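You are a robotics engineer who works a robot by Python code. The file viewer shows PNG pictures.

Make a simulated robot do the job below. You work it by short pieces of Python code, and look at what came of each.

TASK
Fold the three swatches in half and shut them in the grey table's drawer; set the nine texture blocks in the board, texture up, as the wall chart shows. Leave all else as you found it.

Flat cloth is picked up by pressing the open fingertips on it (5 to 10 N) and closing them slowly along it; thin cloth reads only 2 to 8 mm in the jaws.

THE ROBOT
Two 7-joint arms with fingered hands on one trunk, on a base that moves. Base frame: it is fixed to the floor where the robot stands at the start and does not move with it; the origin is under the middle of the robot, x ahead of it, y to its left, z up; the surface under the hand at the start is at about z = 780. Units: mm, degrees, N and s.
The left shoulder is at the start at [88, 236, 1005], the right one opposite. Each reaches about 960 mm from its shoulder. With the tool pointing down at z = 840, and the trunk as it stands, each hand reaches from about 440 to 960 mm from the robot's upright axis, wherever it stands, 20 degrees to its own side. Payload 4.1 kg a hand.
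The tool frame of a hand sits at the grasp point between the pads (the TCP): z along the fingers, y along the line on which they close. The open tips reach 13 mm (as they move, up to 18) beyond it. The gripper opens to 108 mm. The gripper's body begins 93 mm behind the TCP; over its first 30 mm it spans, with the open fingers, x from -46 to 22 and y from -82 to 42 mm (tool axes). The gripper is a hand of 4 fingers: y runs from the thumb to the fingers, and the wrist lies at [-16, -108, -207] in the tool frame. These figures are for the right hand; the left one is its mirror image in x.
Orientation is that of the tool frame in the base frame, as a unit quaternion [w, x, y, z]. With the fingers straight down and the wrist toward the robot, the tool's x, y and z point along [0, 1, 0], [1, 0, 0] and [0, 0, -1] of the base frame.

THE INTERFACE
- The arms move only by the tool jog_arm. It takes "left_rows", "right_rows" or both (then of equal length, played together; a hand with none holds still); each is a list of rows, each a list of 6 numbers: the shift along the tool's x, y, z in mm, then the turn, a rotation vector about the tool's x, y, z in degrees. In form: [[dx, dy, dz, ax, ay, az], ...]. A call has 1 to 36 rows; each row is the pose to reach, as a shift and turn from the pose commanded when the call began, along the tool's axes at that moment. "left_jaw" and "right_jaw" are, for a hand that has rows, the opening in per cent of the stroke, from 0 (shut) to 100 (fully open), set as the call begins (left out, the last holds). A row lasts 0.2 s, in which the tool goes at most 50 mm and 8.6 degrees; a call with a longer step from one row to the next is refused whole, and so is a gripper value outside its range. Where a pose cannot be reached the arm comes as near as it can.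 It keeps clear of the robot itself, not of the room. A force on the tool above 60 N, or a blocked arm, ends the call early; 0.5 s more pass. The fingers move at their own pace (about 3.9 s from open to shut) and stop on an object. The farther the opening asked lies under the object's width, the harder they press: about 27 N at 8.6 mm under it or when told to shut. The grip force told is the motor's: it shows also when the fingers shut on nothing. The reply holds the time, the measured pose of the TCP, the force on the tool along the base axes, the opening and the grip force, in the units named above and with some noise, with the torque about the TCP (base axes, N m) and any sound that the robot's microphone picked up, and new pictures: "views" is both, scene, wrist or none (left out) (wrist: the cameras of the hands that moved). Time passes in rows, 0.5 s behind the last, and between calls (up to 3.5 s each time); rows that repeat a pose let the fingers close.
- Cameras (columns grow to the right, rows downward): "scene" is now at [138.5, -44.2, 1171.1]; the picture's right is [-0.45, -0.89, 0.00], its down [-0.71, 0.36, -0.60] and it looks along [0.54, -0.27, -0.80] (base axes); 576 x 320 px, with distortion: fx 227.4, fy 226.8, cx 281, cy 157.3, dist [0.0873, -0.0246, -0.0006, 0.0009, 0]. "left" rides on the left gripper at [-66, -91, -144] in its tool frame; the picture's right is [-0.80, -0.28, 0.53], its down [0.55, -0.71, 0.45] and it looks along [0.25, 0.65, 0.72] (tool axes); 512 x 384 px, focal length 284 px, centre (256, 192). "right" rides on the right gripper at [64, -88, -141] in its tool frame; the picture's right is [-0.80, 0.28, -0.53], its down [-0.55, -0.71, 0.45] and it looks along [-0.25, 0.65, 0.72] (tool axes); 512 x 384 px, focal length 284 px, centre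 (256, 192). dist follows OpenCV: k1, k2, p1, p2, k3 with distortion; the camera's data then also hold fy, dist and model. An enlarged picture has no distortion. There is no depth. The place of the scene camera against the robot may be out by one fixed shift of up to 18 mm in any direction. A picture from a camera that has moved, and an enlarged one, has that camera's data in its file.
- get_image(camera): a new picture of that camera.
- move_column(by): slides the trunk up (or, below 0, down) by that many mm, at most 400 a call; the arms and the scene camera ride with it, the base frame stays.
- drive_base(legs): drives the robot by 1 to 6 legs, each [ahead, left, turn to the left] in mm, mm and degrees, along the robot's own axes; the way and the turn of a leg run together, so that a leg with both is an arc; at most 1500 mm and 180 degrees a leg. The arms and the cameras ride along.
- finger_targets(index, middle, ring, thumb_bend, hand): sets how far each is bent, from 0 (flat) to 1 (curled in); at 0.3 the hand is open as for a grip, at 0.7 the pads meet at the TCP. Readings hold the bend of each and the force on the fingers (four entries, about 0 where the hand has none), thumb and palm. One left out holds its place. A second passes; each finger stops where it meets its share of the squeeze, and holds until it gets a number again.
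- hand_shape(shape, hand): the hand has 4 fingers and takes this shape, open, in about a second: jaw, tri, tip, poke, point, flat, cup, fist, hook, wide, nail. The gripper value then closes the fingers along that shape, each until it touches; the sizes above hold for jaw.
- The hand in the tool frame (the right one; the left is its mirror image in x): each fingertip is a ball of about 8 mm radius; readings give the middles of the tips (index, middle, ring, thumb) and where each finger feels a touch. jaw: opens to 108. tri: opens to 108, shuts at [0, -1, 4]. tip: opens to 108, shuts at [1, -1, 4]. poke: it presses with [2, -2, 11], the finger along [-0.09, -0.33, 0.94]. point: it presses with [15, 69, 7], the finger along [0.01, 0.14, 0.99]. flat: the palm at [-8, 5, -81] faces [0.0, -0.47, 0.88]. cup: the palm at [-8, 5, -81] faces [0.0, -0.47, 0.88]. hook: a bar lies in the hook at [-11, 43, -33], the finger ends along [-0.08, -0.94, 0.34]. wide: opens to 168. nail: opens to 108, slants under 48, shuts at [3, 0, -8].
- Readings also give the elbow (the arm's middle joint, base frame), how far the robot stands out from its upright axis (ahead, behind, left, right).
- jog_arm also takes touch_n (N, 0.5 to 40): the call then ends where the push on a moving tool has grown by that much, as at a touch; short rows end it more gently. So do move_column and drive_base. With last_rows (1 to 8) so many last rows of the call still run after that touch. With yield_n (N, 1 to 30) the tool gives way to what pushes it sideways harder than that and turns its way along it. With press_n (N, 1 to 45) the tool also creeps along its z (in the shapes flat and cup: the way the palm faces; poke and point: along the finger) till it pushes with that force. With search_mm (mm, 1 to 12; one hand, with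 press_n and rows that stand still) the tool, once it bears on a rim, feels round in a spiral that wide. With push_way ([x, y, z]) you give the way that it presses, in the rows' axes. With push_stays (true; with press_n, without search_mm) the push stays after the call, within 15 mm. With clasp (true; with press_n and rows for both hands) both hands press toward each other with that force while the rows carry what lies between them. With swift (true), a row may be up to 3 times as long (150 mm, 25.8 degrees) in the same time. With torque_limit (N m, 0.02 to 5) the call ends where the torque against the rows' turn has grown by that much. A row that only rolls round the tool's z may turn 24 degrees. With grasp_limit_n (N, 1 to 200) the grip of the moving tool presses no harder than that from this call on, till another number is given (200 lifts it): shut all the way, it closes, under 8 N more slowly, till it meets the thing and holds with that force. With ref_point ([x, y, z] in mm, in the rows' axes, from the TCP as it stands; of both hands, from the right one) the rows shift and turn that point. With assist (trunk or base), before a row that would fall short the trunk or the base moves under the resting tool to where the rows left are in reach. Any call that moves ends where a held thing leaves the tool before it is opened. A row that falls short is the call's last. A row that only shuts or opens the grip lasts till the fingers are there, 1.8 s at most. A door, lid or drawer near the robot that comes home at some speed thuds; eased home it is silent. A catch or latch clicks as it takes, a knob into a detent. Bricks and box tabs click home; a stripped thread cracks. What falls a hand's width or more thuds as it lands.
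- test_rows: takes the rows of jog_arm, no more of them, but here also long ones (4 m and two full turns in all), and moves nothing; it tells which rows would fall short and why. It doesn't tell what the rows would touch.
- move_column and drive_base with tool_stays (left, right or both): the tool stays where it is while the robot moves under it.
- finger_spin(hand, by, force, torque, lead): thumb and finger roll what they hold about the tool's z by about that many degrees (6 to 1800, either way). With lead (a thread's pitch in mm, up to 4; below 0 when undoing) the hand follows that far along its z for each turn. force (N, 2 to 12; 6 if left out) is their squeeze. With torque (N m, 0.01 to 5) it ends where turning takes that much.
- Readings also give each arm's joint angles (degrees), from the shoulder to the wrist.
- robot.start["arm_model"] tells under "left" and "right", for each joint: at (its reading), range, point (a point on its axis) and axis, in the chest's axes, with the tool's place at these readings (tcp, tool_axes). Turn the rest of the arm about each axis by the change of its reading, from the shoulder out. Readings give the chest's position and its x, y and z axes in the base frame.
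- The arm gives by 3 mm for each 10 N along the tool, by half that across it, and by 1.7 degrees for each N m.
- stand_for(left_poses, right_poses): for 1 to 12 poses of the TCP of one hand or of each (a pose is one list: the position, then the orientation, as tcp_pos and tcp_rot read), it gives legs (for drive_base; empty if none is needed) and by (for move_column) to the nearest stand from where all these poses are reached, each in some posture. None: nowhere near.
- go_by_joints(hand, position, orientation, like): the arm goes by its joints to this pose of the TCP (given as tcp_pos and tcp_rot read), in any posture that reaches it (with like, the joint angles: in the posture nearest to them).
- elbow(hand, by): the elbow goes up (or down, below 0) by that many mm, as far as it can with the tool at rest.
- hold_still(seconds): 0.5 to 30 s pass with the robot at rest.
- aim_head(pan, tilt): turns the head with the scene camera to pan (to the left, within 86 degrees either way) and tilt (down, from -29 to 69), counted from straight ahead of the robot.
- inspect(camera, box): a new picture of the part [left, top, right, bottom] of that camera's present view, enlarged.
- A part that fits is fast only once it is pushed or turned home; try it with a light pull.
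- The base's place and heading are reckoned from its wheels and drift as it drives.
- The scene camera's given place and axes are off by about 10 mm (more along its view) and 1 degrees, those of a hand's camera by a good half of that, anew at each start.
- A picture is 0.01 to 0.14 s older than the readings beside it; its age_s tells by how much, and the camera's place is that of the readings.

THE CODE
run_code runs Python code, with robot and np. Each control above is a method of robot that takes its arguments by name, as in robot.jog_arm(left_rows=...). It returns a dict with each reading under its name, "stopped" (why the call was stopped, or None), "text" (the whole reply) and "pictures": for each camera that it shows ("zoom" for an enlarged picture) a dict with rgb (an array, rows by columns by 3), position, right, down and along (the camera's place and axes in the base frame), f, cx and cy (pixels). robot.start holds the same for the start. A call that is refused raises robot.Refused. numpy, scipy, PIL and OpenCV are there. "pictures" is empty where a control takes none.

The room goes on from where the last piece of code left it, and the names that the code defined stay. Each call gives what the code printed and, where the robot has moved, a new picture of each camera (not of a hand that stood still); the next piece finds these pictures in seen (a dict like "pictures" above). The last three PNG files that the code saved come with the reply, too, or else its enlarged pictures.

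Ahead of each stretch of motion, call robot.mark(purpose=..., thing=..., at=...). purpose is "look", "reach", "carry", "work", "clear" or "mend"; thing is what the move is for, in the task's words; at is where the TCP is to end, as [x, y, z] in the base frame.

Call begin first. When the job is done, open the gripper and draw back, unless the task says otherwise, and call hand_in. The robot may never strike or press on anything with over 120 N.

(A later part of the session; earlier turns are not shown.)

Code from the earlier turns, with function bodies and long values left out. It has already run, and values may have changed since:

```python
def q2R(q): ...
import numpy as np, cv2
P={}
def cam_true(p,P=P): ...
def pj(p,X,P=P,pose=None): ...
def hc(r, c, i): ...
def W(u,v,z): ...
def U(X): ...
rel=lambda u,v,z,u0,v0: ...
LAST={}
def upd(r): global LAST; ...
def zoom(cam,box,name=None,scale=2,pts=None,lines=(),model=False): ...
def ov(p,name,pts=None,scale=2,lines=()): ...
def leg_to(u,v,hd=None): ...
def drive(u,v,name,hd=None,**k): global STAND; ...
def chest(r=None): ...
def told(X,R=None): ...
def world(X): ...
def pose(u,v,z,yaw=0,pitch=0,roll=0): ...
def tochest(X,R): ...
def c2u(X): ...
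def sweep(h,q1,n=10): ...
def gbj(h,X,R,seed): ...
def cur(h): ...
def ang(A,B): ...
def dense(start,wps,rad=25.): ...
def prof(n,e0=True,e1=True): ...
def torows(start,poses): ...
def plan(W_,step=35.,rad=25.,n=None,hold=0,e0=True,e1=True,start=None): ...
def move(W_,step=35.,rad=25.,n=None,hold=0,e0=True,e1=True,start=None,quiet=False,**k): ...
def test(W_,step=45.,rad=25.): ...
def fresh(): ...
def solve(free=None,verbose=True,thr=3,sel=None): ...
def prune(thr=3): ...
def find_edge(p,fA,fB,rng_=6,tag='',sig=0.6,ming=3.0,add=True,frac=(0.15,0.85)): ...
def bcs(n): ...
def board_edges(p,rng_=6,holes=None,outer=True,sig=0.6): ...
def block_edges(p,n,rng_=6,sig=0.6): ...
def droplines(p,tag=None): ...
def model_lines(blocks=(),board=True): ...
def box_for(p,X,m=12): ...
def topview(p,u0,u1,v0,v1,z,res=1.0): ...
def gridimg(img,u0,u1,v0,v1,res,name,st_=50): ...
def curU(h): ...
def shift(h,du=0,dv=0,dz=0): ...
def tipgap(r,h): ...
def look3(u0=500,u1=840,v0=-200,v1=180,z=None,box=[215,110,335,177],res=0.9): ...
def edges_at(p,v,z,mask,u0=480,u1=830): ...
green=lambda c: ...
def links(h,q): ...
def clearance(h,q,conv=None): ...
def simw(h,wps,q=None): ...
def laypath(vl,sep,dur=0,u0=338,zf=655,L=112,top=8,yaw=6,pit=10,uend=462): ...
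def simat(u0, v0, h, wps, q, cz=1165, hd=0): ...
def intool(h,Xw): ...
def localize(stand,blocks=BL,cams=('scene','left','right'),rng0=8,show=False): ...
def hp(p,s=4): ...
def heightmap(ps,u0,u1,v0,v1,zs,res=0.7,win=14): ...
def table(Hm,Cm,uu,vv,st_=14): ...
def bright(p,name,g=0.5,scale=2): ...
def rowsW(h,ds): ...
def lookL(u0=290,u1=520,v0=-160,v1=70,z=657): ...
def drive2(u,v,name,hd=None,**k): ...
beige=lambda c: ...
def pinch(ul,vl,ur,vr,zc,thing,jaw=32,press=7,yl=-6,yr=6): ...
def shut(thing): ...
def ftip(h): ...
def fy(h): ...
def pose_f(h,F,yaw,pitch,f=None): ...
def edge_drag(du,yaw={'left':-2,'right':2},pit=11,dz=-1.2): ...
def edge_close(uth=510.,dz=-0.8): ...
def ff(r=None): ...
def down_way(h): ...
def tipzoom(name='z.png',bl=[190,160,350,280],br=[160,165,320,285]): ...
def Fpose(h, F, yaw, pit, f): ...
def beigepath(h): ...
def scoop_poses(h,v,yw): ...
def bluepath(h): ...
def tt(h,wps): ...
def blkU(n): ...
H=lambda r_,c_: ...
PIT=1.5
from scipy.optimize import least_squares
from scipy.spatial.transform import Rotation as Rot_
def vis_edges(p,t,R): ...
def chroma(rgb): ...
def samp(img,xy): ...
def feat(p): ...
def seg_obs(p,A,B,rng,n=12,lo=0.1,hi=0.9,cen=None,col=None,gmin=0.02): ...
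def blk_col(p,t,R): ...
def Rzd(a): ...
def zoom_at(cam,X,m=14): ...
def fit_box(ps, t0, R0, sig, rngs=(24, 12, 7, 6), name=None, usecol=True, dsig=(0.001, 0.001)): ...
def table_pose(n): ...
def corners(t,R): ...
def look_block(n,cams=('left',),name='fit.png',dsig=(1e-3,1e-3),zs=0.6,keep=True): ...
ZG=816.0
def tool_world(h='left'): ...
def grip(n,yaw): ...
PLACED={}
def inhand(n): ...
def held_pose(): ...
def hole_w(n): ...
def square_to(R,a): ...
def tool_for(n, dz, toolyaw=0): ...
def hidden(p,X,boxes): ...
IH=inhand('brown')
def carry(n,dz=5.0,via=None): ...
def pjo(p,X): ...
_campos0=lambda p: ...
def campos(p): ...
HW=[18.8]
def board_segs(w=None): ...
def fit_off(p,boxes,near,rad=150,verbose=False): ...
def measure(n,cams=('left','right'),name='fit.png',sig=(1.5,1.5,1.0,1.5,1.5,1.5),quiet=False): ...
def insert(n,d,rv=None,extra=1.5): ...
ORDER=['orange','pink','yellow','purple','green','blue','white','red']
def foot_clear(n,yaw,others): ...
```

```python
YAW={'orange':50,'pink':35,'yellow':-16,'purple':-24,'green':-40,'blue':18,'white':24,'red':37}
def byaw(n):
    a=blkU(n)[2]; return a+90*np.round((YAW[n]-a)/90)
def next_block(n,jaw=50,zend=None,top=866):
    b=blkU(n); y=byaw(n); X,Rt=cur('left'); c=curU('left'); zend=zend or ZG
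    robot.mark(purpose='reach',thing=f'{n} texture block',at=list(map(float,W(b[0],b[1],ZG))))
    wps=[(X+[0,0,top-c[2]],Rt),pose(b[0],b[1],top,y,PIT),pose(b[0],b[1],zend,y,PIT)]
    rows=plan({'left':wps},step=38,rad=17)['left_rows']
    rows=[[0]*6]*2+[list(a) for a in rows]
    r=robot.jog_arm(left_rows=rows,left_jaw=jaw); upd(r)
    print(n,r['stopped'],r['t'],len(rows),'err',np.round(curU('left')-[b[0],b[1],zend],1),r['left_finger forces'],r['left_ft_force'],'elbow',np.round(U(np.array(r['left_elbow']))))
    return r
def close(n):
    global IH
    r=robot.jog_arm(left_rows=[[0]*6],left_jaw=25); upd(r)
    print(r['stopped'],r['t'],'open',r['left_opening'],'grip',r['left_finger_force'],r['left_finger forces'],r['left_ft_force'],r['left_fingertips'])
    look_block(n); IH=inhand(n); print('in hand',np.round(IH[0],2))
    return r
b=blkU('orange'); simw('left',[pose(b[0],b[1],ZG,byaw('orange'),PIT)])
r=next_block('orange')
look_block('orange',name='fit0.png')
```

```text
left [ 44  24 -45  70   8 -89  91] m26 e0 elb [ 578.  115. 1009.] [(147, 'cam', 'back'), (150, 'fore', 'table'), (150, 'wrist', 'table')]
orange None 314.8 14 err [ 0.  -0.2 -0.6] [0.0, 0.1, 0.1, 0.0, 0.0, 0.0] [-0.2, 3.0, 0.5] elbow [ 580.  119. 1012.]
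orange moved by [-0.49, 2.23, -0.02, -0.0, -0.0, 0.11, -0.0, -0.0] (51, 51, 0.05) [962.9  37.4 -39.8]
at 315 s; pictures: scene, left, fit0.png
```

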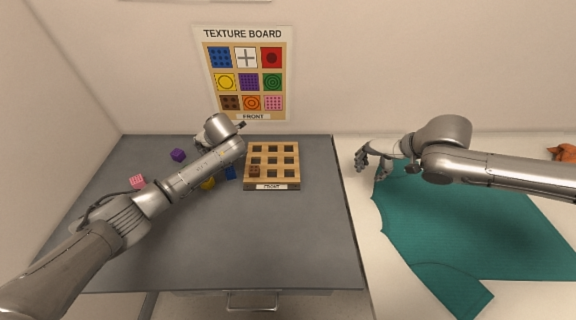

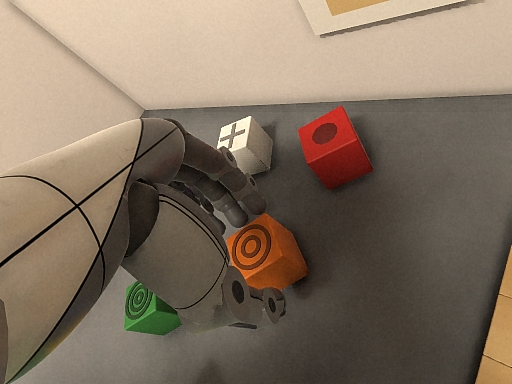

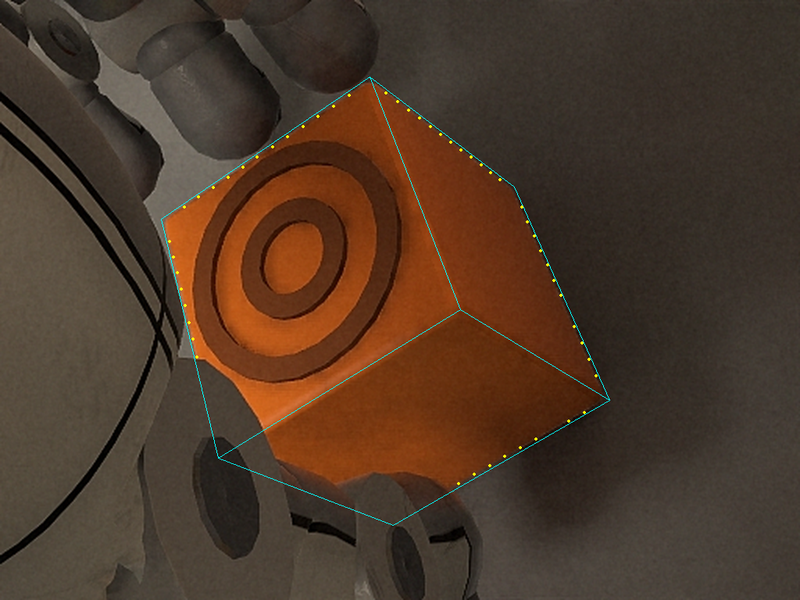

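```python
for n in ['white','red']: look_block(n,name=None)
pw=zoom('left',[200,70,440,250],'zl',scale=2,lines=[(W(1119,300,781.3),W(1119,-60,781.3))]+model_lines(['white','red'],False))
def close(n):
    global IH
    o=inhand(n)[0]; row=[float(np.clip(o[0],-4,4)),float(np.clip(o[1]+0.5,-4,4)),0,0,0,0]
    r=robot.jog_arm(left_rows=[row,row],left_jaw=25); upd(r)
    print(r['stopped'],r['t'],'open',r['left_opening'],'grip',r['left_finger_force'],r['left_finger forces'],r['left_ft_force'],r['left_fingertips'])
    look_block(n,name=None); IH=inhand(n); print('in hand',np.round(IH[0],2))
    return r
r=close('orange')
BIAS=np.array([0.2,1.0,0.])
def carry(n,dz=5.0):
    c=curU('left'); X,Rt=cur('left'); g=tool_for(n,dz); g=(g[0]+W(*BIAS),g[1]); gu=U(world(g[0]))
    robot.mark(purpose='carry',thing=f'{n} texture block',at=list(map(float,g[0]-[0,0,dz+14])))
    top=ZG+62
    wps=[(X+[0,0,top-c[2]],Rt),(g[0]+[0,0,top-gu[2]+4],g[1]),g]
    r=move({'left':wps},step=38,rad=18,quiet=True); print(r['stopped'],r['t'],np.round(curU('left')-gu,1),r['left_opening'],r['left_finger forces'])
    return r
if r['stopped'] is None and r['left_finger_force']>8 and r['left_opening']>28:
    r=carry('orange'); d,rv=measure('orange'); measure('orange',cams=('left',),name=None,quiet=True); measure('orange',cams=('right',),name=None,quiet=True)
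```

```text
white moved by [-0.03, 1.51, -0.09, 0.0, -0.0, -0.16, -0.0, -0.0] (61, 58, 0.03) [1046.8  114.8   23.7]
red moved by [-0.18, 2.22, -0.48, 0.0, 0.0, 1.19, -0.0, -0.0] (66, 57, 0.08) [1053.3   22.4   38.4]
None 315.7 open 35.5 grip 16.1 [3.7, 1.7, 0.1, 0.1, 5.4, 0.0] [1.9, 1.5, 0.7] [[-8.6, 25.6, 3.9], [10.4, 24.6, 3.6], [27.4, 22.1, 0.0], [1.9, -23.2, 3.2]]
orange moved by [1.17, 0.84, 0.05, 0.0, 0.0, 0.22, 0.0, 0.0] (50, 50, 0.04) [964.   38.3 -39.6]
in hand [-0.3  0.6 34.4]
None 318.8 [-0.4 -0.2 -0.7] 32.2 [8.4, 4.7, 0.1, 0.1, 13.1, 0.0]
   left board shift, hole, outer ([-0.87, 0.07, 1.16, -0.06, 0.08], 108, 53)
   right board shift, hole, outer ([-1.3, -1.81, 2.14, -0.1, 0.16], 100, 78)
orange ('left', 'right') block - hole (u,v,z) [-0.74, -0.31, 3.85] turn [0.66, 0.1, -1.01] fit moved [-1.54, -1.07, 0.7, 0.53, 0.14, -0.85] (85, 82, 0.13)
orange ('left',) block - hole (u,v,z) [-0.44, -0.23, 3.29] turn [0.35, 1.19, -0.6] fit moved [-1.31, -1.03, 0.2, 0.22, 1.23, -0.45] (42, 40, 0.09)
orange ('right',) block - hole (u,v,z) [-0.68, -0.08, 3.84] turn [0.97, -0.28, -0.93] fit moved [-0.59, -0.91, -0.48, 0.84, -0.23, -0.78] (48, 45, 0.12)
at 319 s; pictures: scene, left, zl.png, fit.png
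```

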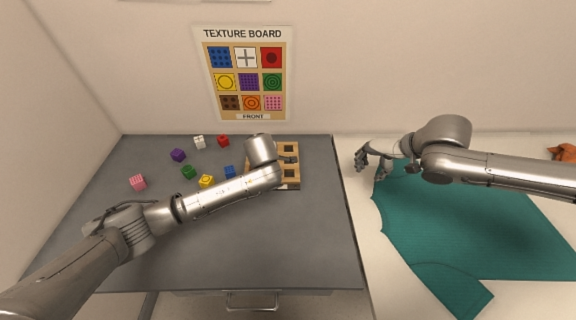

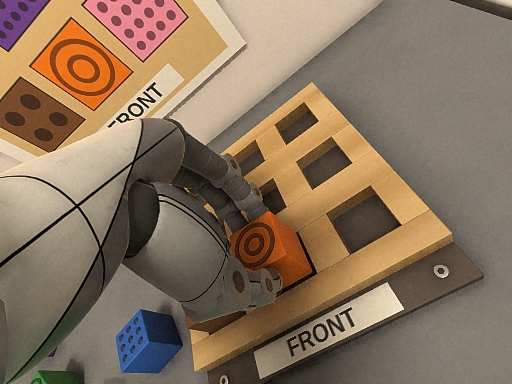

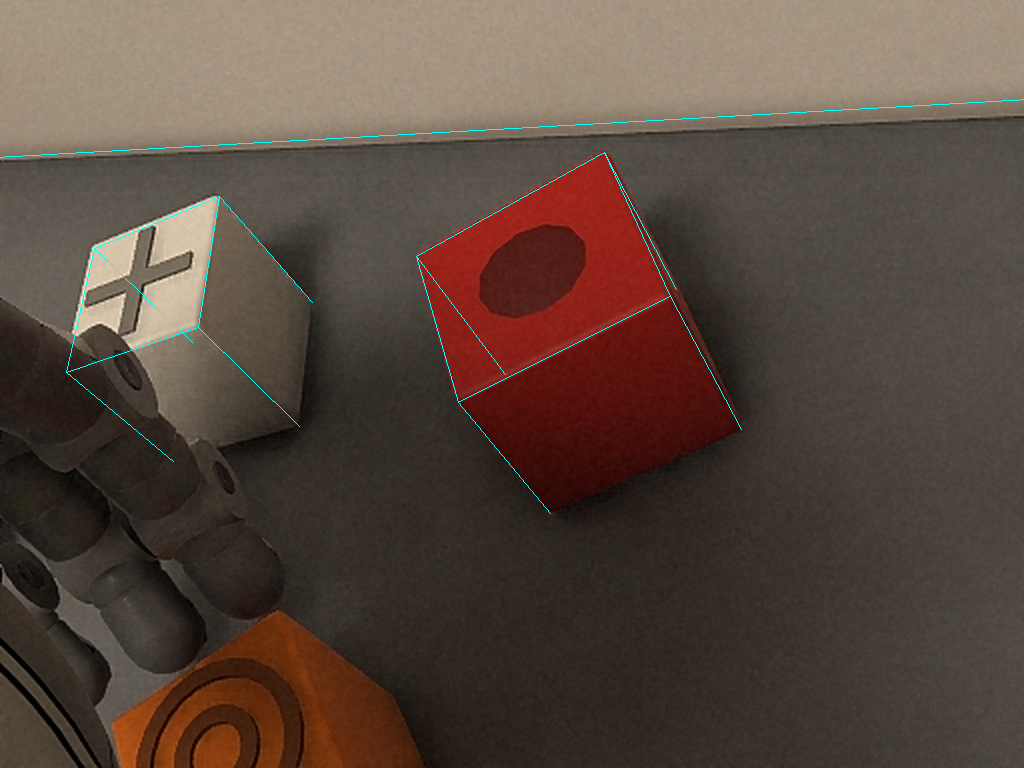

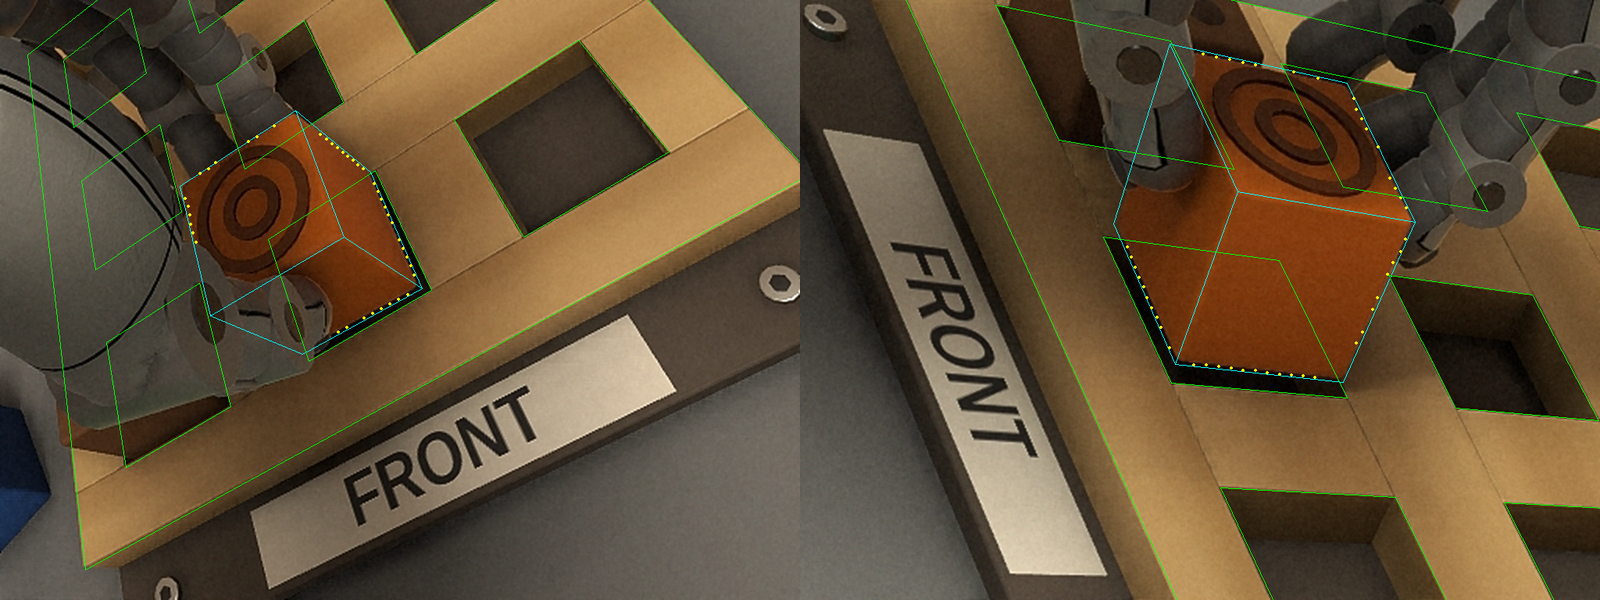

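```python
def seated(n,d,z0): return z0-curU('left')[2]>d[2]+14.1-1.6
def do_insert(n,d,rv):
    z0=curU('left')[2]; r=insert(n,d,[0,0,rv[2]] if abs(rv[2])>0.5 else None)
    ok=seated(n,d,z0); print('seated',ok)
    if ok: PLACED[n]=(hole_w(n)-[0,0,14.1],Rzd(P['board'][2]))
    return ok
def close(n):
    global IH
    o=inhand(n)[0]; row=[float(np.clip(o[0],-4,4)),float(np.clip(o[1]+0.5,-4,4)),0,0,0,0]
    r=robot.jog_arm(left_rows=[row]*4,left_jaw=25); upd(r)
    print(r['stopped'],r['t'],'open',r['left_opening'],'grip',r['left_finger_force'],r['left_finger forces'],r['left_ft_force'],r['left_fingertips'])
    look_block(n,name=None); IH=inhand(n); print('in hand',np.round(IH[0],2))
    return r
def meas3(n):
    a=measure(n); b_=measure(n,cams=('left',),name=None,quiet=True); c=measure(n,cams=('right',),name=None,quiet=True)
    return (2*a[0]+b_[0]+c[0])/4,(2*a[1]+b_[1]+c[1])/4
def fetch(n,**k):
    r=next_block(n,**k)
    if r['stopped'] or max(r['left_finger forces'])>1.5: print('check!'); return None
    x=look_block(n,name='fit0.png')
    if np.linalg.norm(inhand(n)[0][:2])>5: print('far off',inhand(n)[0]); return None
    r=close(n)
    if r['stopped'] is None and r['left_finger_force']>8 and 28<r['left_opening']<38:
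        r=carry(n)
        if r['stopped'] is None: return meas3(n)
for n in ['pink','yellow','purple','green','blue']: P[n]=P[n]+[0,1.8,0]
if do_insert('orange',np.array([-0.5,-0.25,3.7]),[0,0,-0.8]):
    M=fetch('pink'); print(M)
```

```text
None 320.7 sank 17.8 of 17.8 [-1.0, -0.9, 2.5] [8.2, 4.7, 0.0, 0.0, 13.2, 0.0] []
seated True
pink None 326.5 19 err [-1.5  0.3 -2.8] [0.0, 0.0, 0.0, 0.1, 0.0, 0.0] [-1.2, 1.2, -1.3] elbow [ 413.  314. 1036.]
pink moved by [-1.18, 0.14, 0.42, -0.0, 0.0, 0.39, 0.0, 0.0] (54, 53, 0.04) [844.1 275.9  35.8]
None 328.6 open 31.2 grip 12.3 [6.9, 4.1, 0.1, 0.1, 11.1, 0.0] [-1.5, 1.4, -1.0] [[-9.3, 22.3, 4.5], [9.2, 22.4, 3.9], [28.2, 16.9, -0.4], [1.6, -25.2, 3.0]]
pink moved by [-0.78, 0.04, 0.27, 0.0, 0.0, -1.27, 0.0, 0.0] (50, 48, 0.06) [843.4 275.8  34.5]
in hand [ 0.8 -1.1 32. ]
None 333.7 [-1.5  0.1 -0.2] 31.4 [7.6, 4.5, 0.0, 0.0, 12.2, 0.1]
   left board shift, hole, outer ([-0.54, -0.52, 0.96, -0.2, 0.0], 75, 36)
   right board shift, hole, outer ([-1.29, -1.63, 2.01, -0.07, 0.18], 71, 65)
pink ('left', 'right') block - hole (u,v,z) [-1.29, 0.23, 4.87] turn [-0.77, 0.55, 0.57] fit moved [-0.49, -1.29, 1.02, -0.68, 0.35, 0.78] (99, 96, 0.05)
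pink ('left',) block - hole (u,v,z) [-1.27, 0.28, 4.53] turn [-0.63, 1.32, 0.58] fit moved [-0.37, -1.22, 0.7, -0.54, 1.12, 0.79] (47, 46, 0.06)
pink ('right',) block - hole (u,v,z) [-1.39, 0.21, 5.02] turn [-0.61, 0.18, 0.41] fit moved [-0.05, -0.79, 0.21, -0.52, -0.02, 0.62] (55, 55, 0.03)
(array([-1.3,  0.2,  4.8]), array([-0.7,  0.6,  0.5]))
at 334 s; pictures: scene, left, fit0.png, fit.png
```

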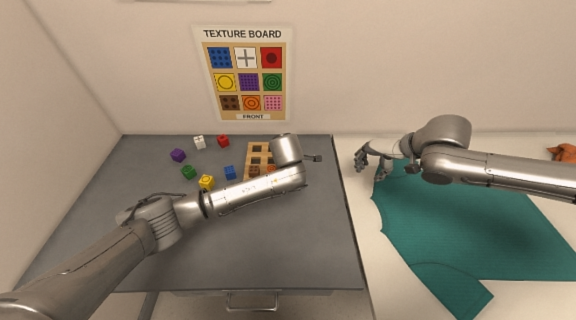

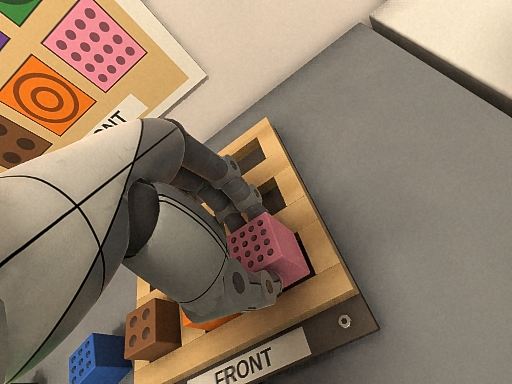

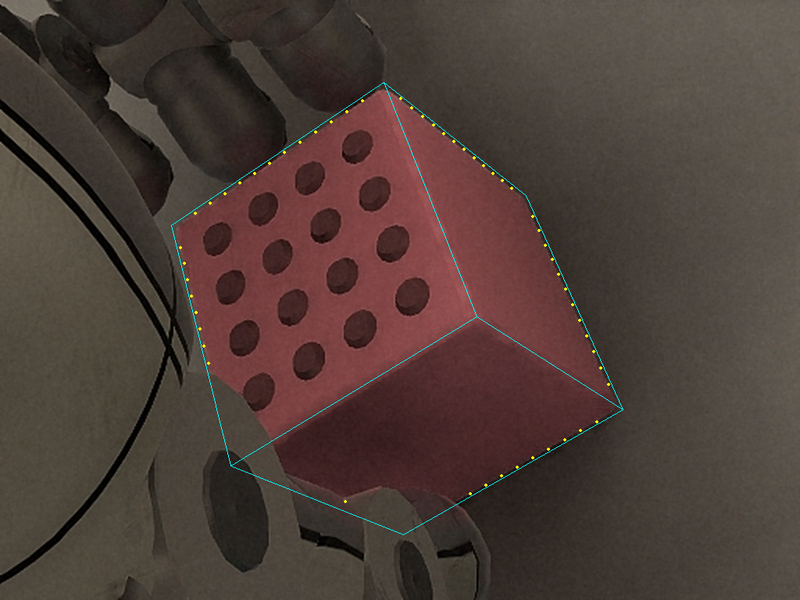

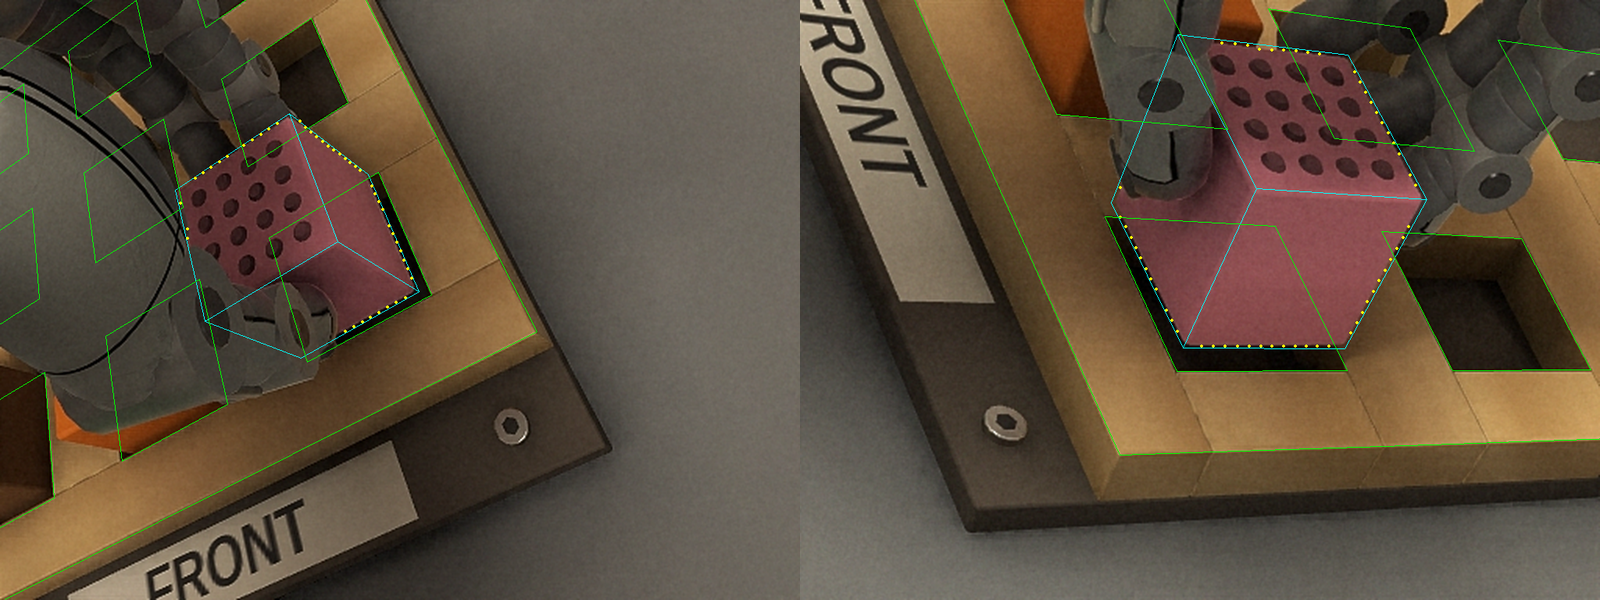

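```python
if do_insert('pink',*M):
    M=fetch('yellow',zend=ZG+1.5); print(M)
```

```text
None 335.6 sank 18.9 of 18.9 [-0.2, 0.0, 4.6] [7.7, 4.8, 0.1, 0.1, 12.4, 0.0] []
seated True
yellow None 341.1 15 err [-0.6 -0.6 -1. ] [0.0, 0.0, 0.1, 0.1, 0.0, 0.0] [0.6, 2.2, -0.1] elbow [ 465.  291. 1042.]
yellow moved by [-0.83, -0.75, -0.05, 0.0, 0.0, -0.33, -0.0, 0.0] (53, 52, 0.08) [842.3  41.6 -16.1]
None 343.0 open 31.2 grip 14.3 [7.7, 4.9, 0.0, 0.0, 12.7, 0.0] [0.8, 2.4, -0.2] [[-8.5, 22.7, 3.8], [9.8, 23.8, 4.2], [28.0, 18.4, -0.5], [0.9, -23.4, 3.0]]
yellow moved by [0.75, -0.92, 0.06, 0.0, 0.0, -1.23, 0.0, 0.0] (47, 47, 0.03) [843.1  40.8 -17.4]
in hand [-0.8 -0.2 35.2]
None 345.7 [ 0.  -0.2 -0.8] 31.4 [7.7, 4.1, 0.0, 0.0, 11.9, 0.0]
   left board shift, hole, outer ([-0.32, 0.5, 1.35, -0.04, 0.26], 96, 62)
   right board shift, hole, outer ([-1.95, -2.81, 2.97, -0.14, -0.02], 101, 78)
yellow ('left', 'right') block - hole (u,v,z) [-0.21, 0.45, 3.72] turn [0.35, -0.26, -0.32] fit moved [-0.77, 0.1, 0.87, 0.11, -0.28, -0.08] (73, 66, 0.09)
yellow ('left',) block - hole (u,v,z) [-0.16, 0.64, 3.16] turn [0.67, 1.09, 0.17] fit moved [-0.7, 0.27, 0.31, 0.43, 1.07, 0.41] (36, 34, 0.06)
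yellow ('right',) block - hole (u,v,z) [-0.27, 0.31, 3.87] turn [0.43, -0.69, -0.44] fit moved [-0.53, -0.54, -0.34, 0.18, -0.7, -0.2] (39, 38, 0.09)
(array([-0.2,  0.5,  3.6]), array([ 0.5, -0. , -0.2]))
at 346 s; pictures: scene, left, fit0.png, fit.png
```

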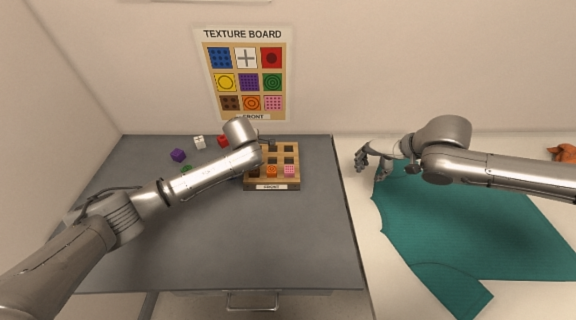

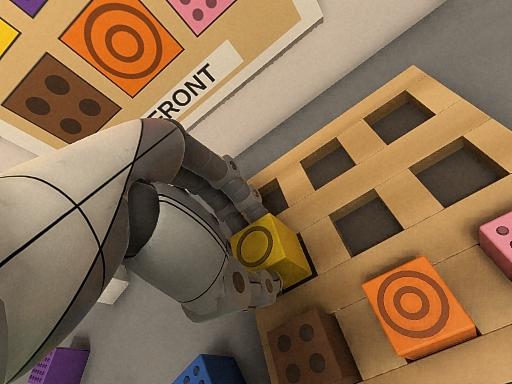

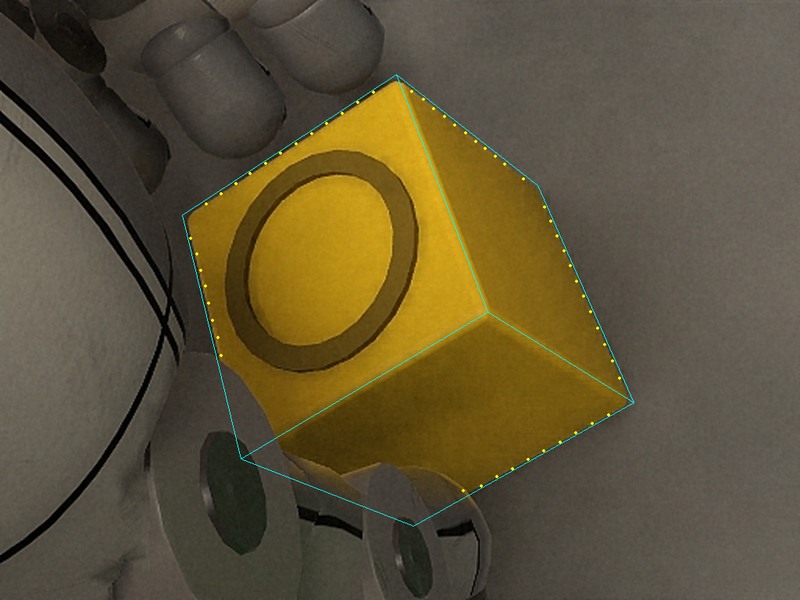

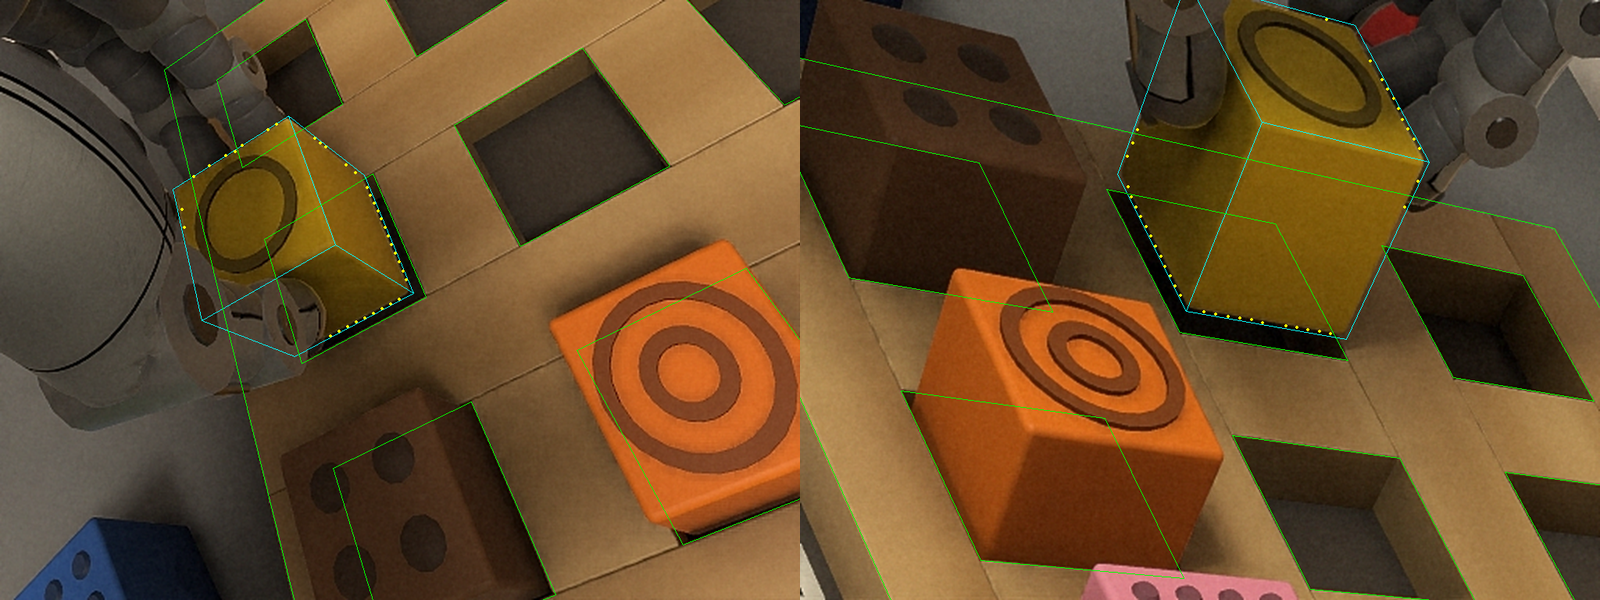

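```python
ok=do_insert('yellow',*M)
p=zoom('right',[110,0,250,105],'zr',scale=2)
```

```text
None 347.6 sank 17.9 of 17.7 [-0.1, 0.8, 3.1] [8.0, 4.3, 0.0, 0.0, 12.5, 0.0] []
seated True
at 348 s; pictures: scene, left, zr.png
```

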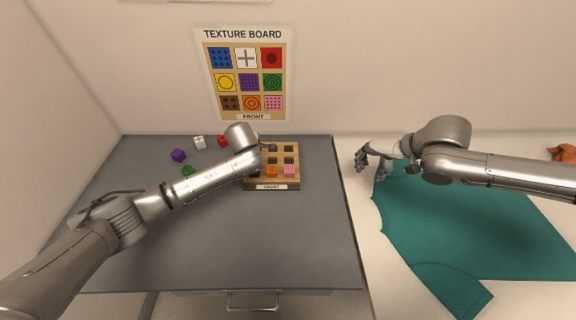

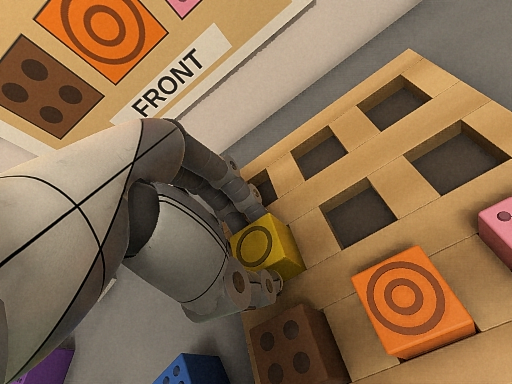

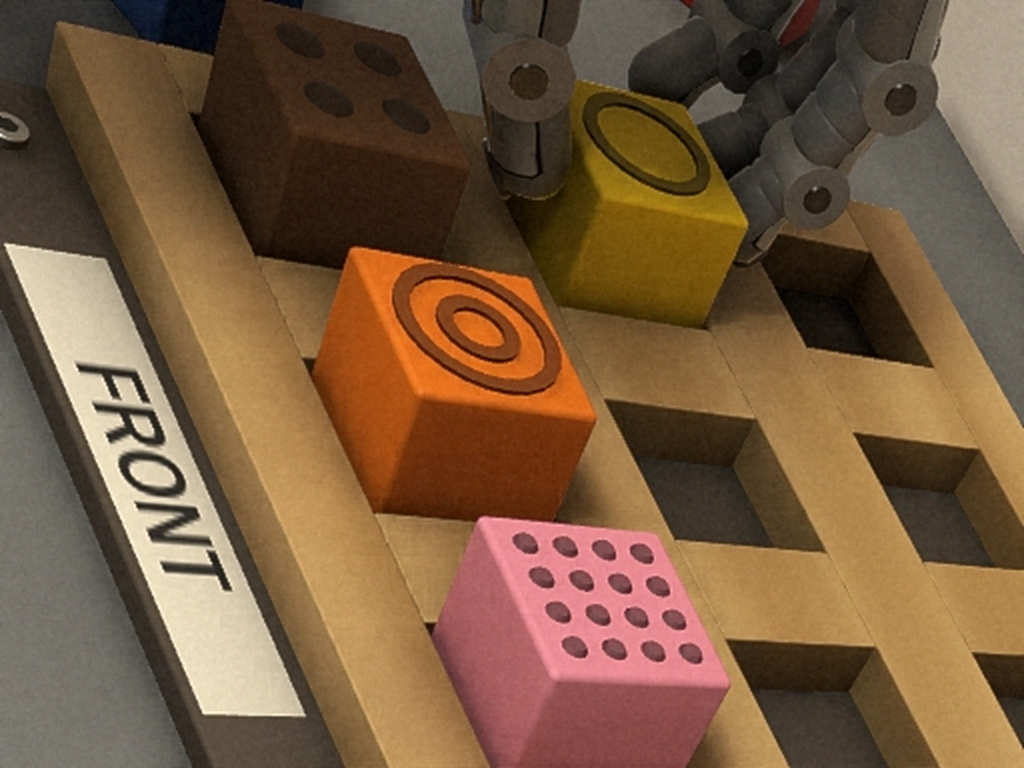

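```python
def on_plane(p,px,py,X0,nrm):
    f=lambda a:np.r_[pj(p,a[None],P)[0]-[px/2-0.5,py/2-0.5],(a-X0)@nrm]
    return least_squares(f,np.array(X0,float)).x
p2=zoom('right',[190,0,290,75],'zr',scale=2)
X,Rt=tool_world()
for px,py,xo in [(900,98,-19),(937,100,-19),(815,199,-18),(849,200,-18),(950,10,-9),(529,80,-8),(482,85,-8)]:
    print((px,py),np.round(Rt.T@(on_plane(p,px,py,X+Rt[:,0]*xo,Rt[:,0])-X),1))
print(LAST['left_fingertips'])
if ok:
    M=fetch('purple',zend=ZG+1.5,jaw=46); print(M)
```

```text
(900, 98) [-19.   40.1 -38.1]
(937, 100) [-19.   49.2 -39.3]
(815, 199) [-18.   32.  -12.2]
(849, 200) [-18.   40.4 -13.3]
(950, 10) [ -9.  51. -52.]
(529, 80) [ -8.  -33.7 -19.4]
(482, 85) [ -8.  -42.7 -16.6]
[[-7.8, 22.9, 3.9], [9.8, 23.8, 4.2], [28.0, 18.4, -0.5], [0.9, -23.4, 3.0]]
purple None 352.2 15 err [-1.7  1.3 -2.2] [0.0, 0.0, 0.0, 0.1, 0.0, 0.1] [-1.1, 0.6, -0.3] elbow [ 541.  273. 1104.]
purple moved by [-0.31, -0.16, -0.05, 0.0, -0.0, 0.22, -0.0, -0.0] (54, 53, 0.02) [973.7 180.6 -24. ]
None 353.5 open 34.1 grip 15.9 [7.9, 4.4, 0.0, 0.0, 12.3, 0.0] [-1.1, 0.8, 1.0] [[-8.6, 24.0, 4.6], [8.8, 24.5, 3.6], [28.3, 19.4, -0.7], [0.5, -22.1, 1.0]]
purple moved by [0.37, -1.44, 0.16, -0.0, 0.0, -0.26, 0.0, 0.0] (50, 50, 0.02) [974.2 179.2 -24.2]
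in hand [-0.9  0.1 34.3]
None 357.7 [ 0.5 -0.5  1.9] 33.4 [7.7, 4.5, 0.0, 0.1, 12.3, 0.0]
   left board shift, hole, outer ([-0.64, -0.2, 1.6, -0.07, 0.01], 100, 65)
   right board shift, hole, outer ([-1.81, -2.3, 2.67, -0.08, 0.22], 93, 79)
purple ('left', 'right') block - hole (u,v,z) [0.86, 0.26, 6.37] turn [-0.56, -0.26, -0.42] fit moved [-0.69, -0.43, 1.06, -0.53, -0.04, -0.56] (93, 88, 0.11)
purple ('left',) block - hole (u,v,z) [1.15, 0.39, 5.81] turn [-0.2, 0.38, -0.13] fit moved [-0.41, -0.34, 0.5, -0.17, 0.6, -0.27] (47, 45, 0.07)
purple ('right',) block - hole (u,v,z) [0.84, 0.76, 6.2] turn [-0.24, -0.13, -0.16] fit moved [-0.01, 0.27, -0.72, -0.21, 0.08, -0.3] (49, 48, 0.08)
(array([0.9, 0.4, 6.2]), array([-0.4, -0.1, -0.3]))
at 358 s; pictures: scene, left, zr.png, fit0.png, fit.png
```

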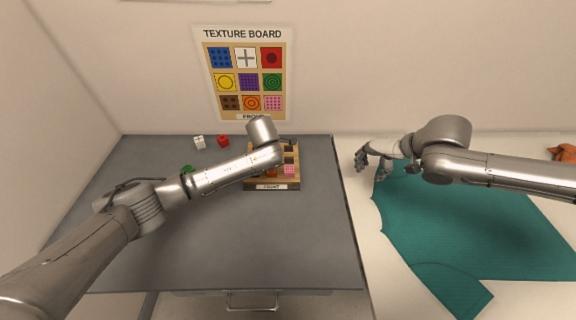

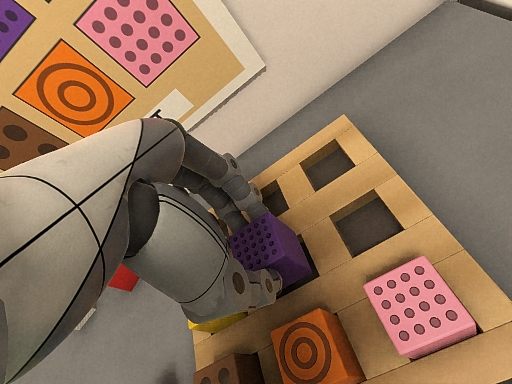

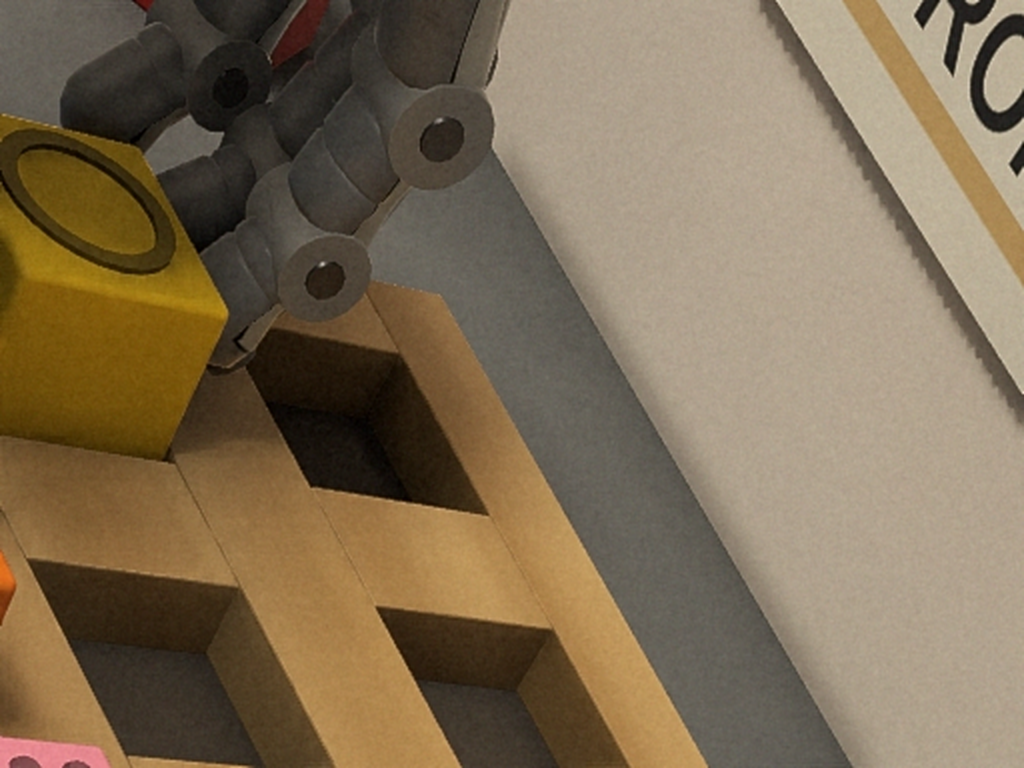

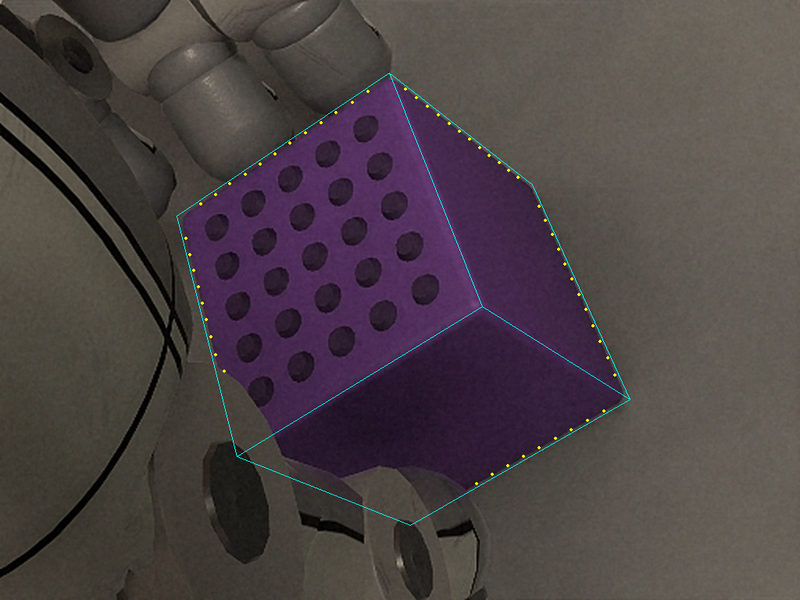

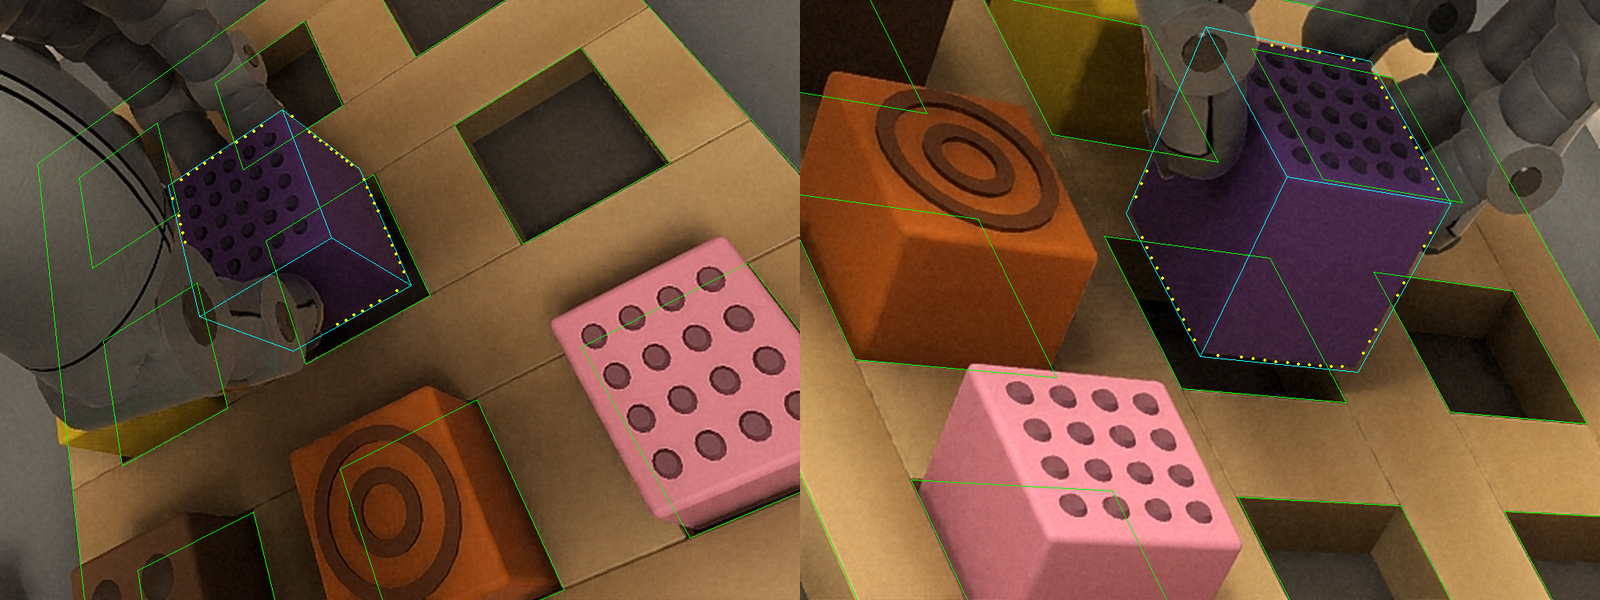

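```python
YAW['green']=50
if do_insert('purple',*M):
    M=fetch('green',zend=ZG+1.8,jaw=46); print(M)
```

```text
None 359.6 sank 20.6 of 20.3 [0.5, -0.3, 3.1] [8.3, 4.9, 0.1, 0.0, 12.7, 0.1] []
seated True
green None 364.0 15 err [-0.   0.8 -2.9] [0.0, 0.0, 0.0, 0.0, 0.0, 0.0] [-1.6, 2.4, 0.1] elbow [ 512.  215. 1004.]
green moved by [-0.67, 0.8, 0.04, -0.0, 0.0, -0.04, 0.0, 0.0] (50, 50, 0.02) [890.3 119.3 -40. ]
None 365.3 open 30.5 grip 14.7 [7.7, 5.5, 0.0, 0.1, 12.9, 0.0] [-1.0, 1.9, 0.7] [[-9.1, 23.6, 3.7], [10.2, 24.8, 5.1], [27.3, 19.1, 0.0], [1.2, -24.1, 2.7]]
green moved by [0.36, -0.2, 0.5, -0.0, 0.0, -0.39, 0.0, 0.0] (49, 49, 0.09) [890.7 119.2 -40.4]
in hand [-0.2 -0.1 34. ]
None 368.8 [ 1.2 -1.1 -1.2] 30.0 [5.1, 3.7, 0.0, 0.1, 8.8, 0.1]
   left board shift, hole, outer ([-0.24, -0.67, 1.58, -0.21, 0.06], 75, 39)
   right board shift, hole, outer ([-1.72, -2.05, 2.53, -0.02, 0.14], 84, 80)
green ('left', 'right') block - hole (u,v,z) [0.11, -0.17, 3.17] turn [-0.69, 0.42, 0.75] fit moved [-1.51, -0.65, 0.95, -0.85, 0.4, 0.43] (86, 81, 0.09)
green ('left',) block - hole (u,v,z) [0.18, -0.05, 2.69] turn [-0.29, 1.05, 1.06] fit moved [-1.31, -0.51, 0.33, -0.44, 1.03, 0.74] (41, 39, 0.09)
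green ('right',) block - hole (u,v,z) [0.6, 0.38, 2.88] turn [-0.01, -0.07, 0.55] fit moved [-0.71, 0.5, -0.93, -0.17, -0.09, 0.23] (47, 46, 0.07)
(array([ 0.3, -0. ,  3. ]), array([-0.4,  0.5,  0.8]))
at 369 s; pictures: scene, left, fit0.png, fit.png
```

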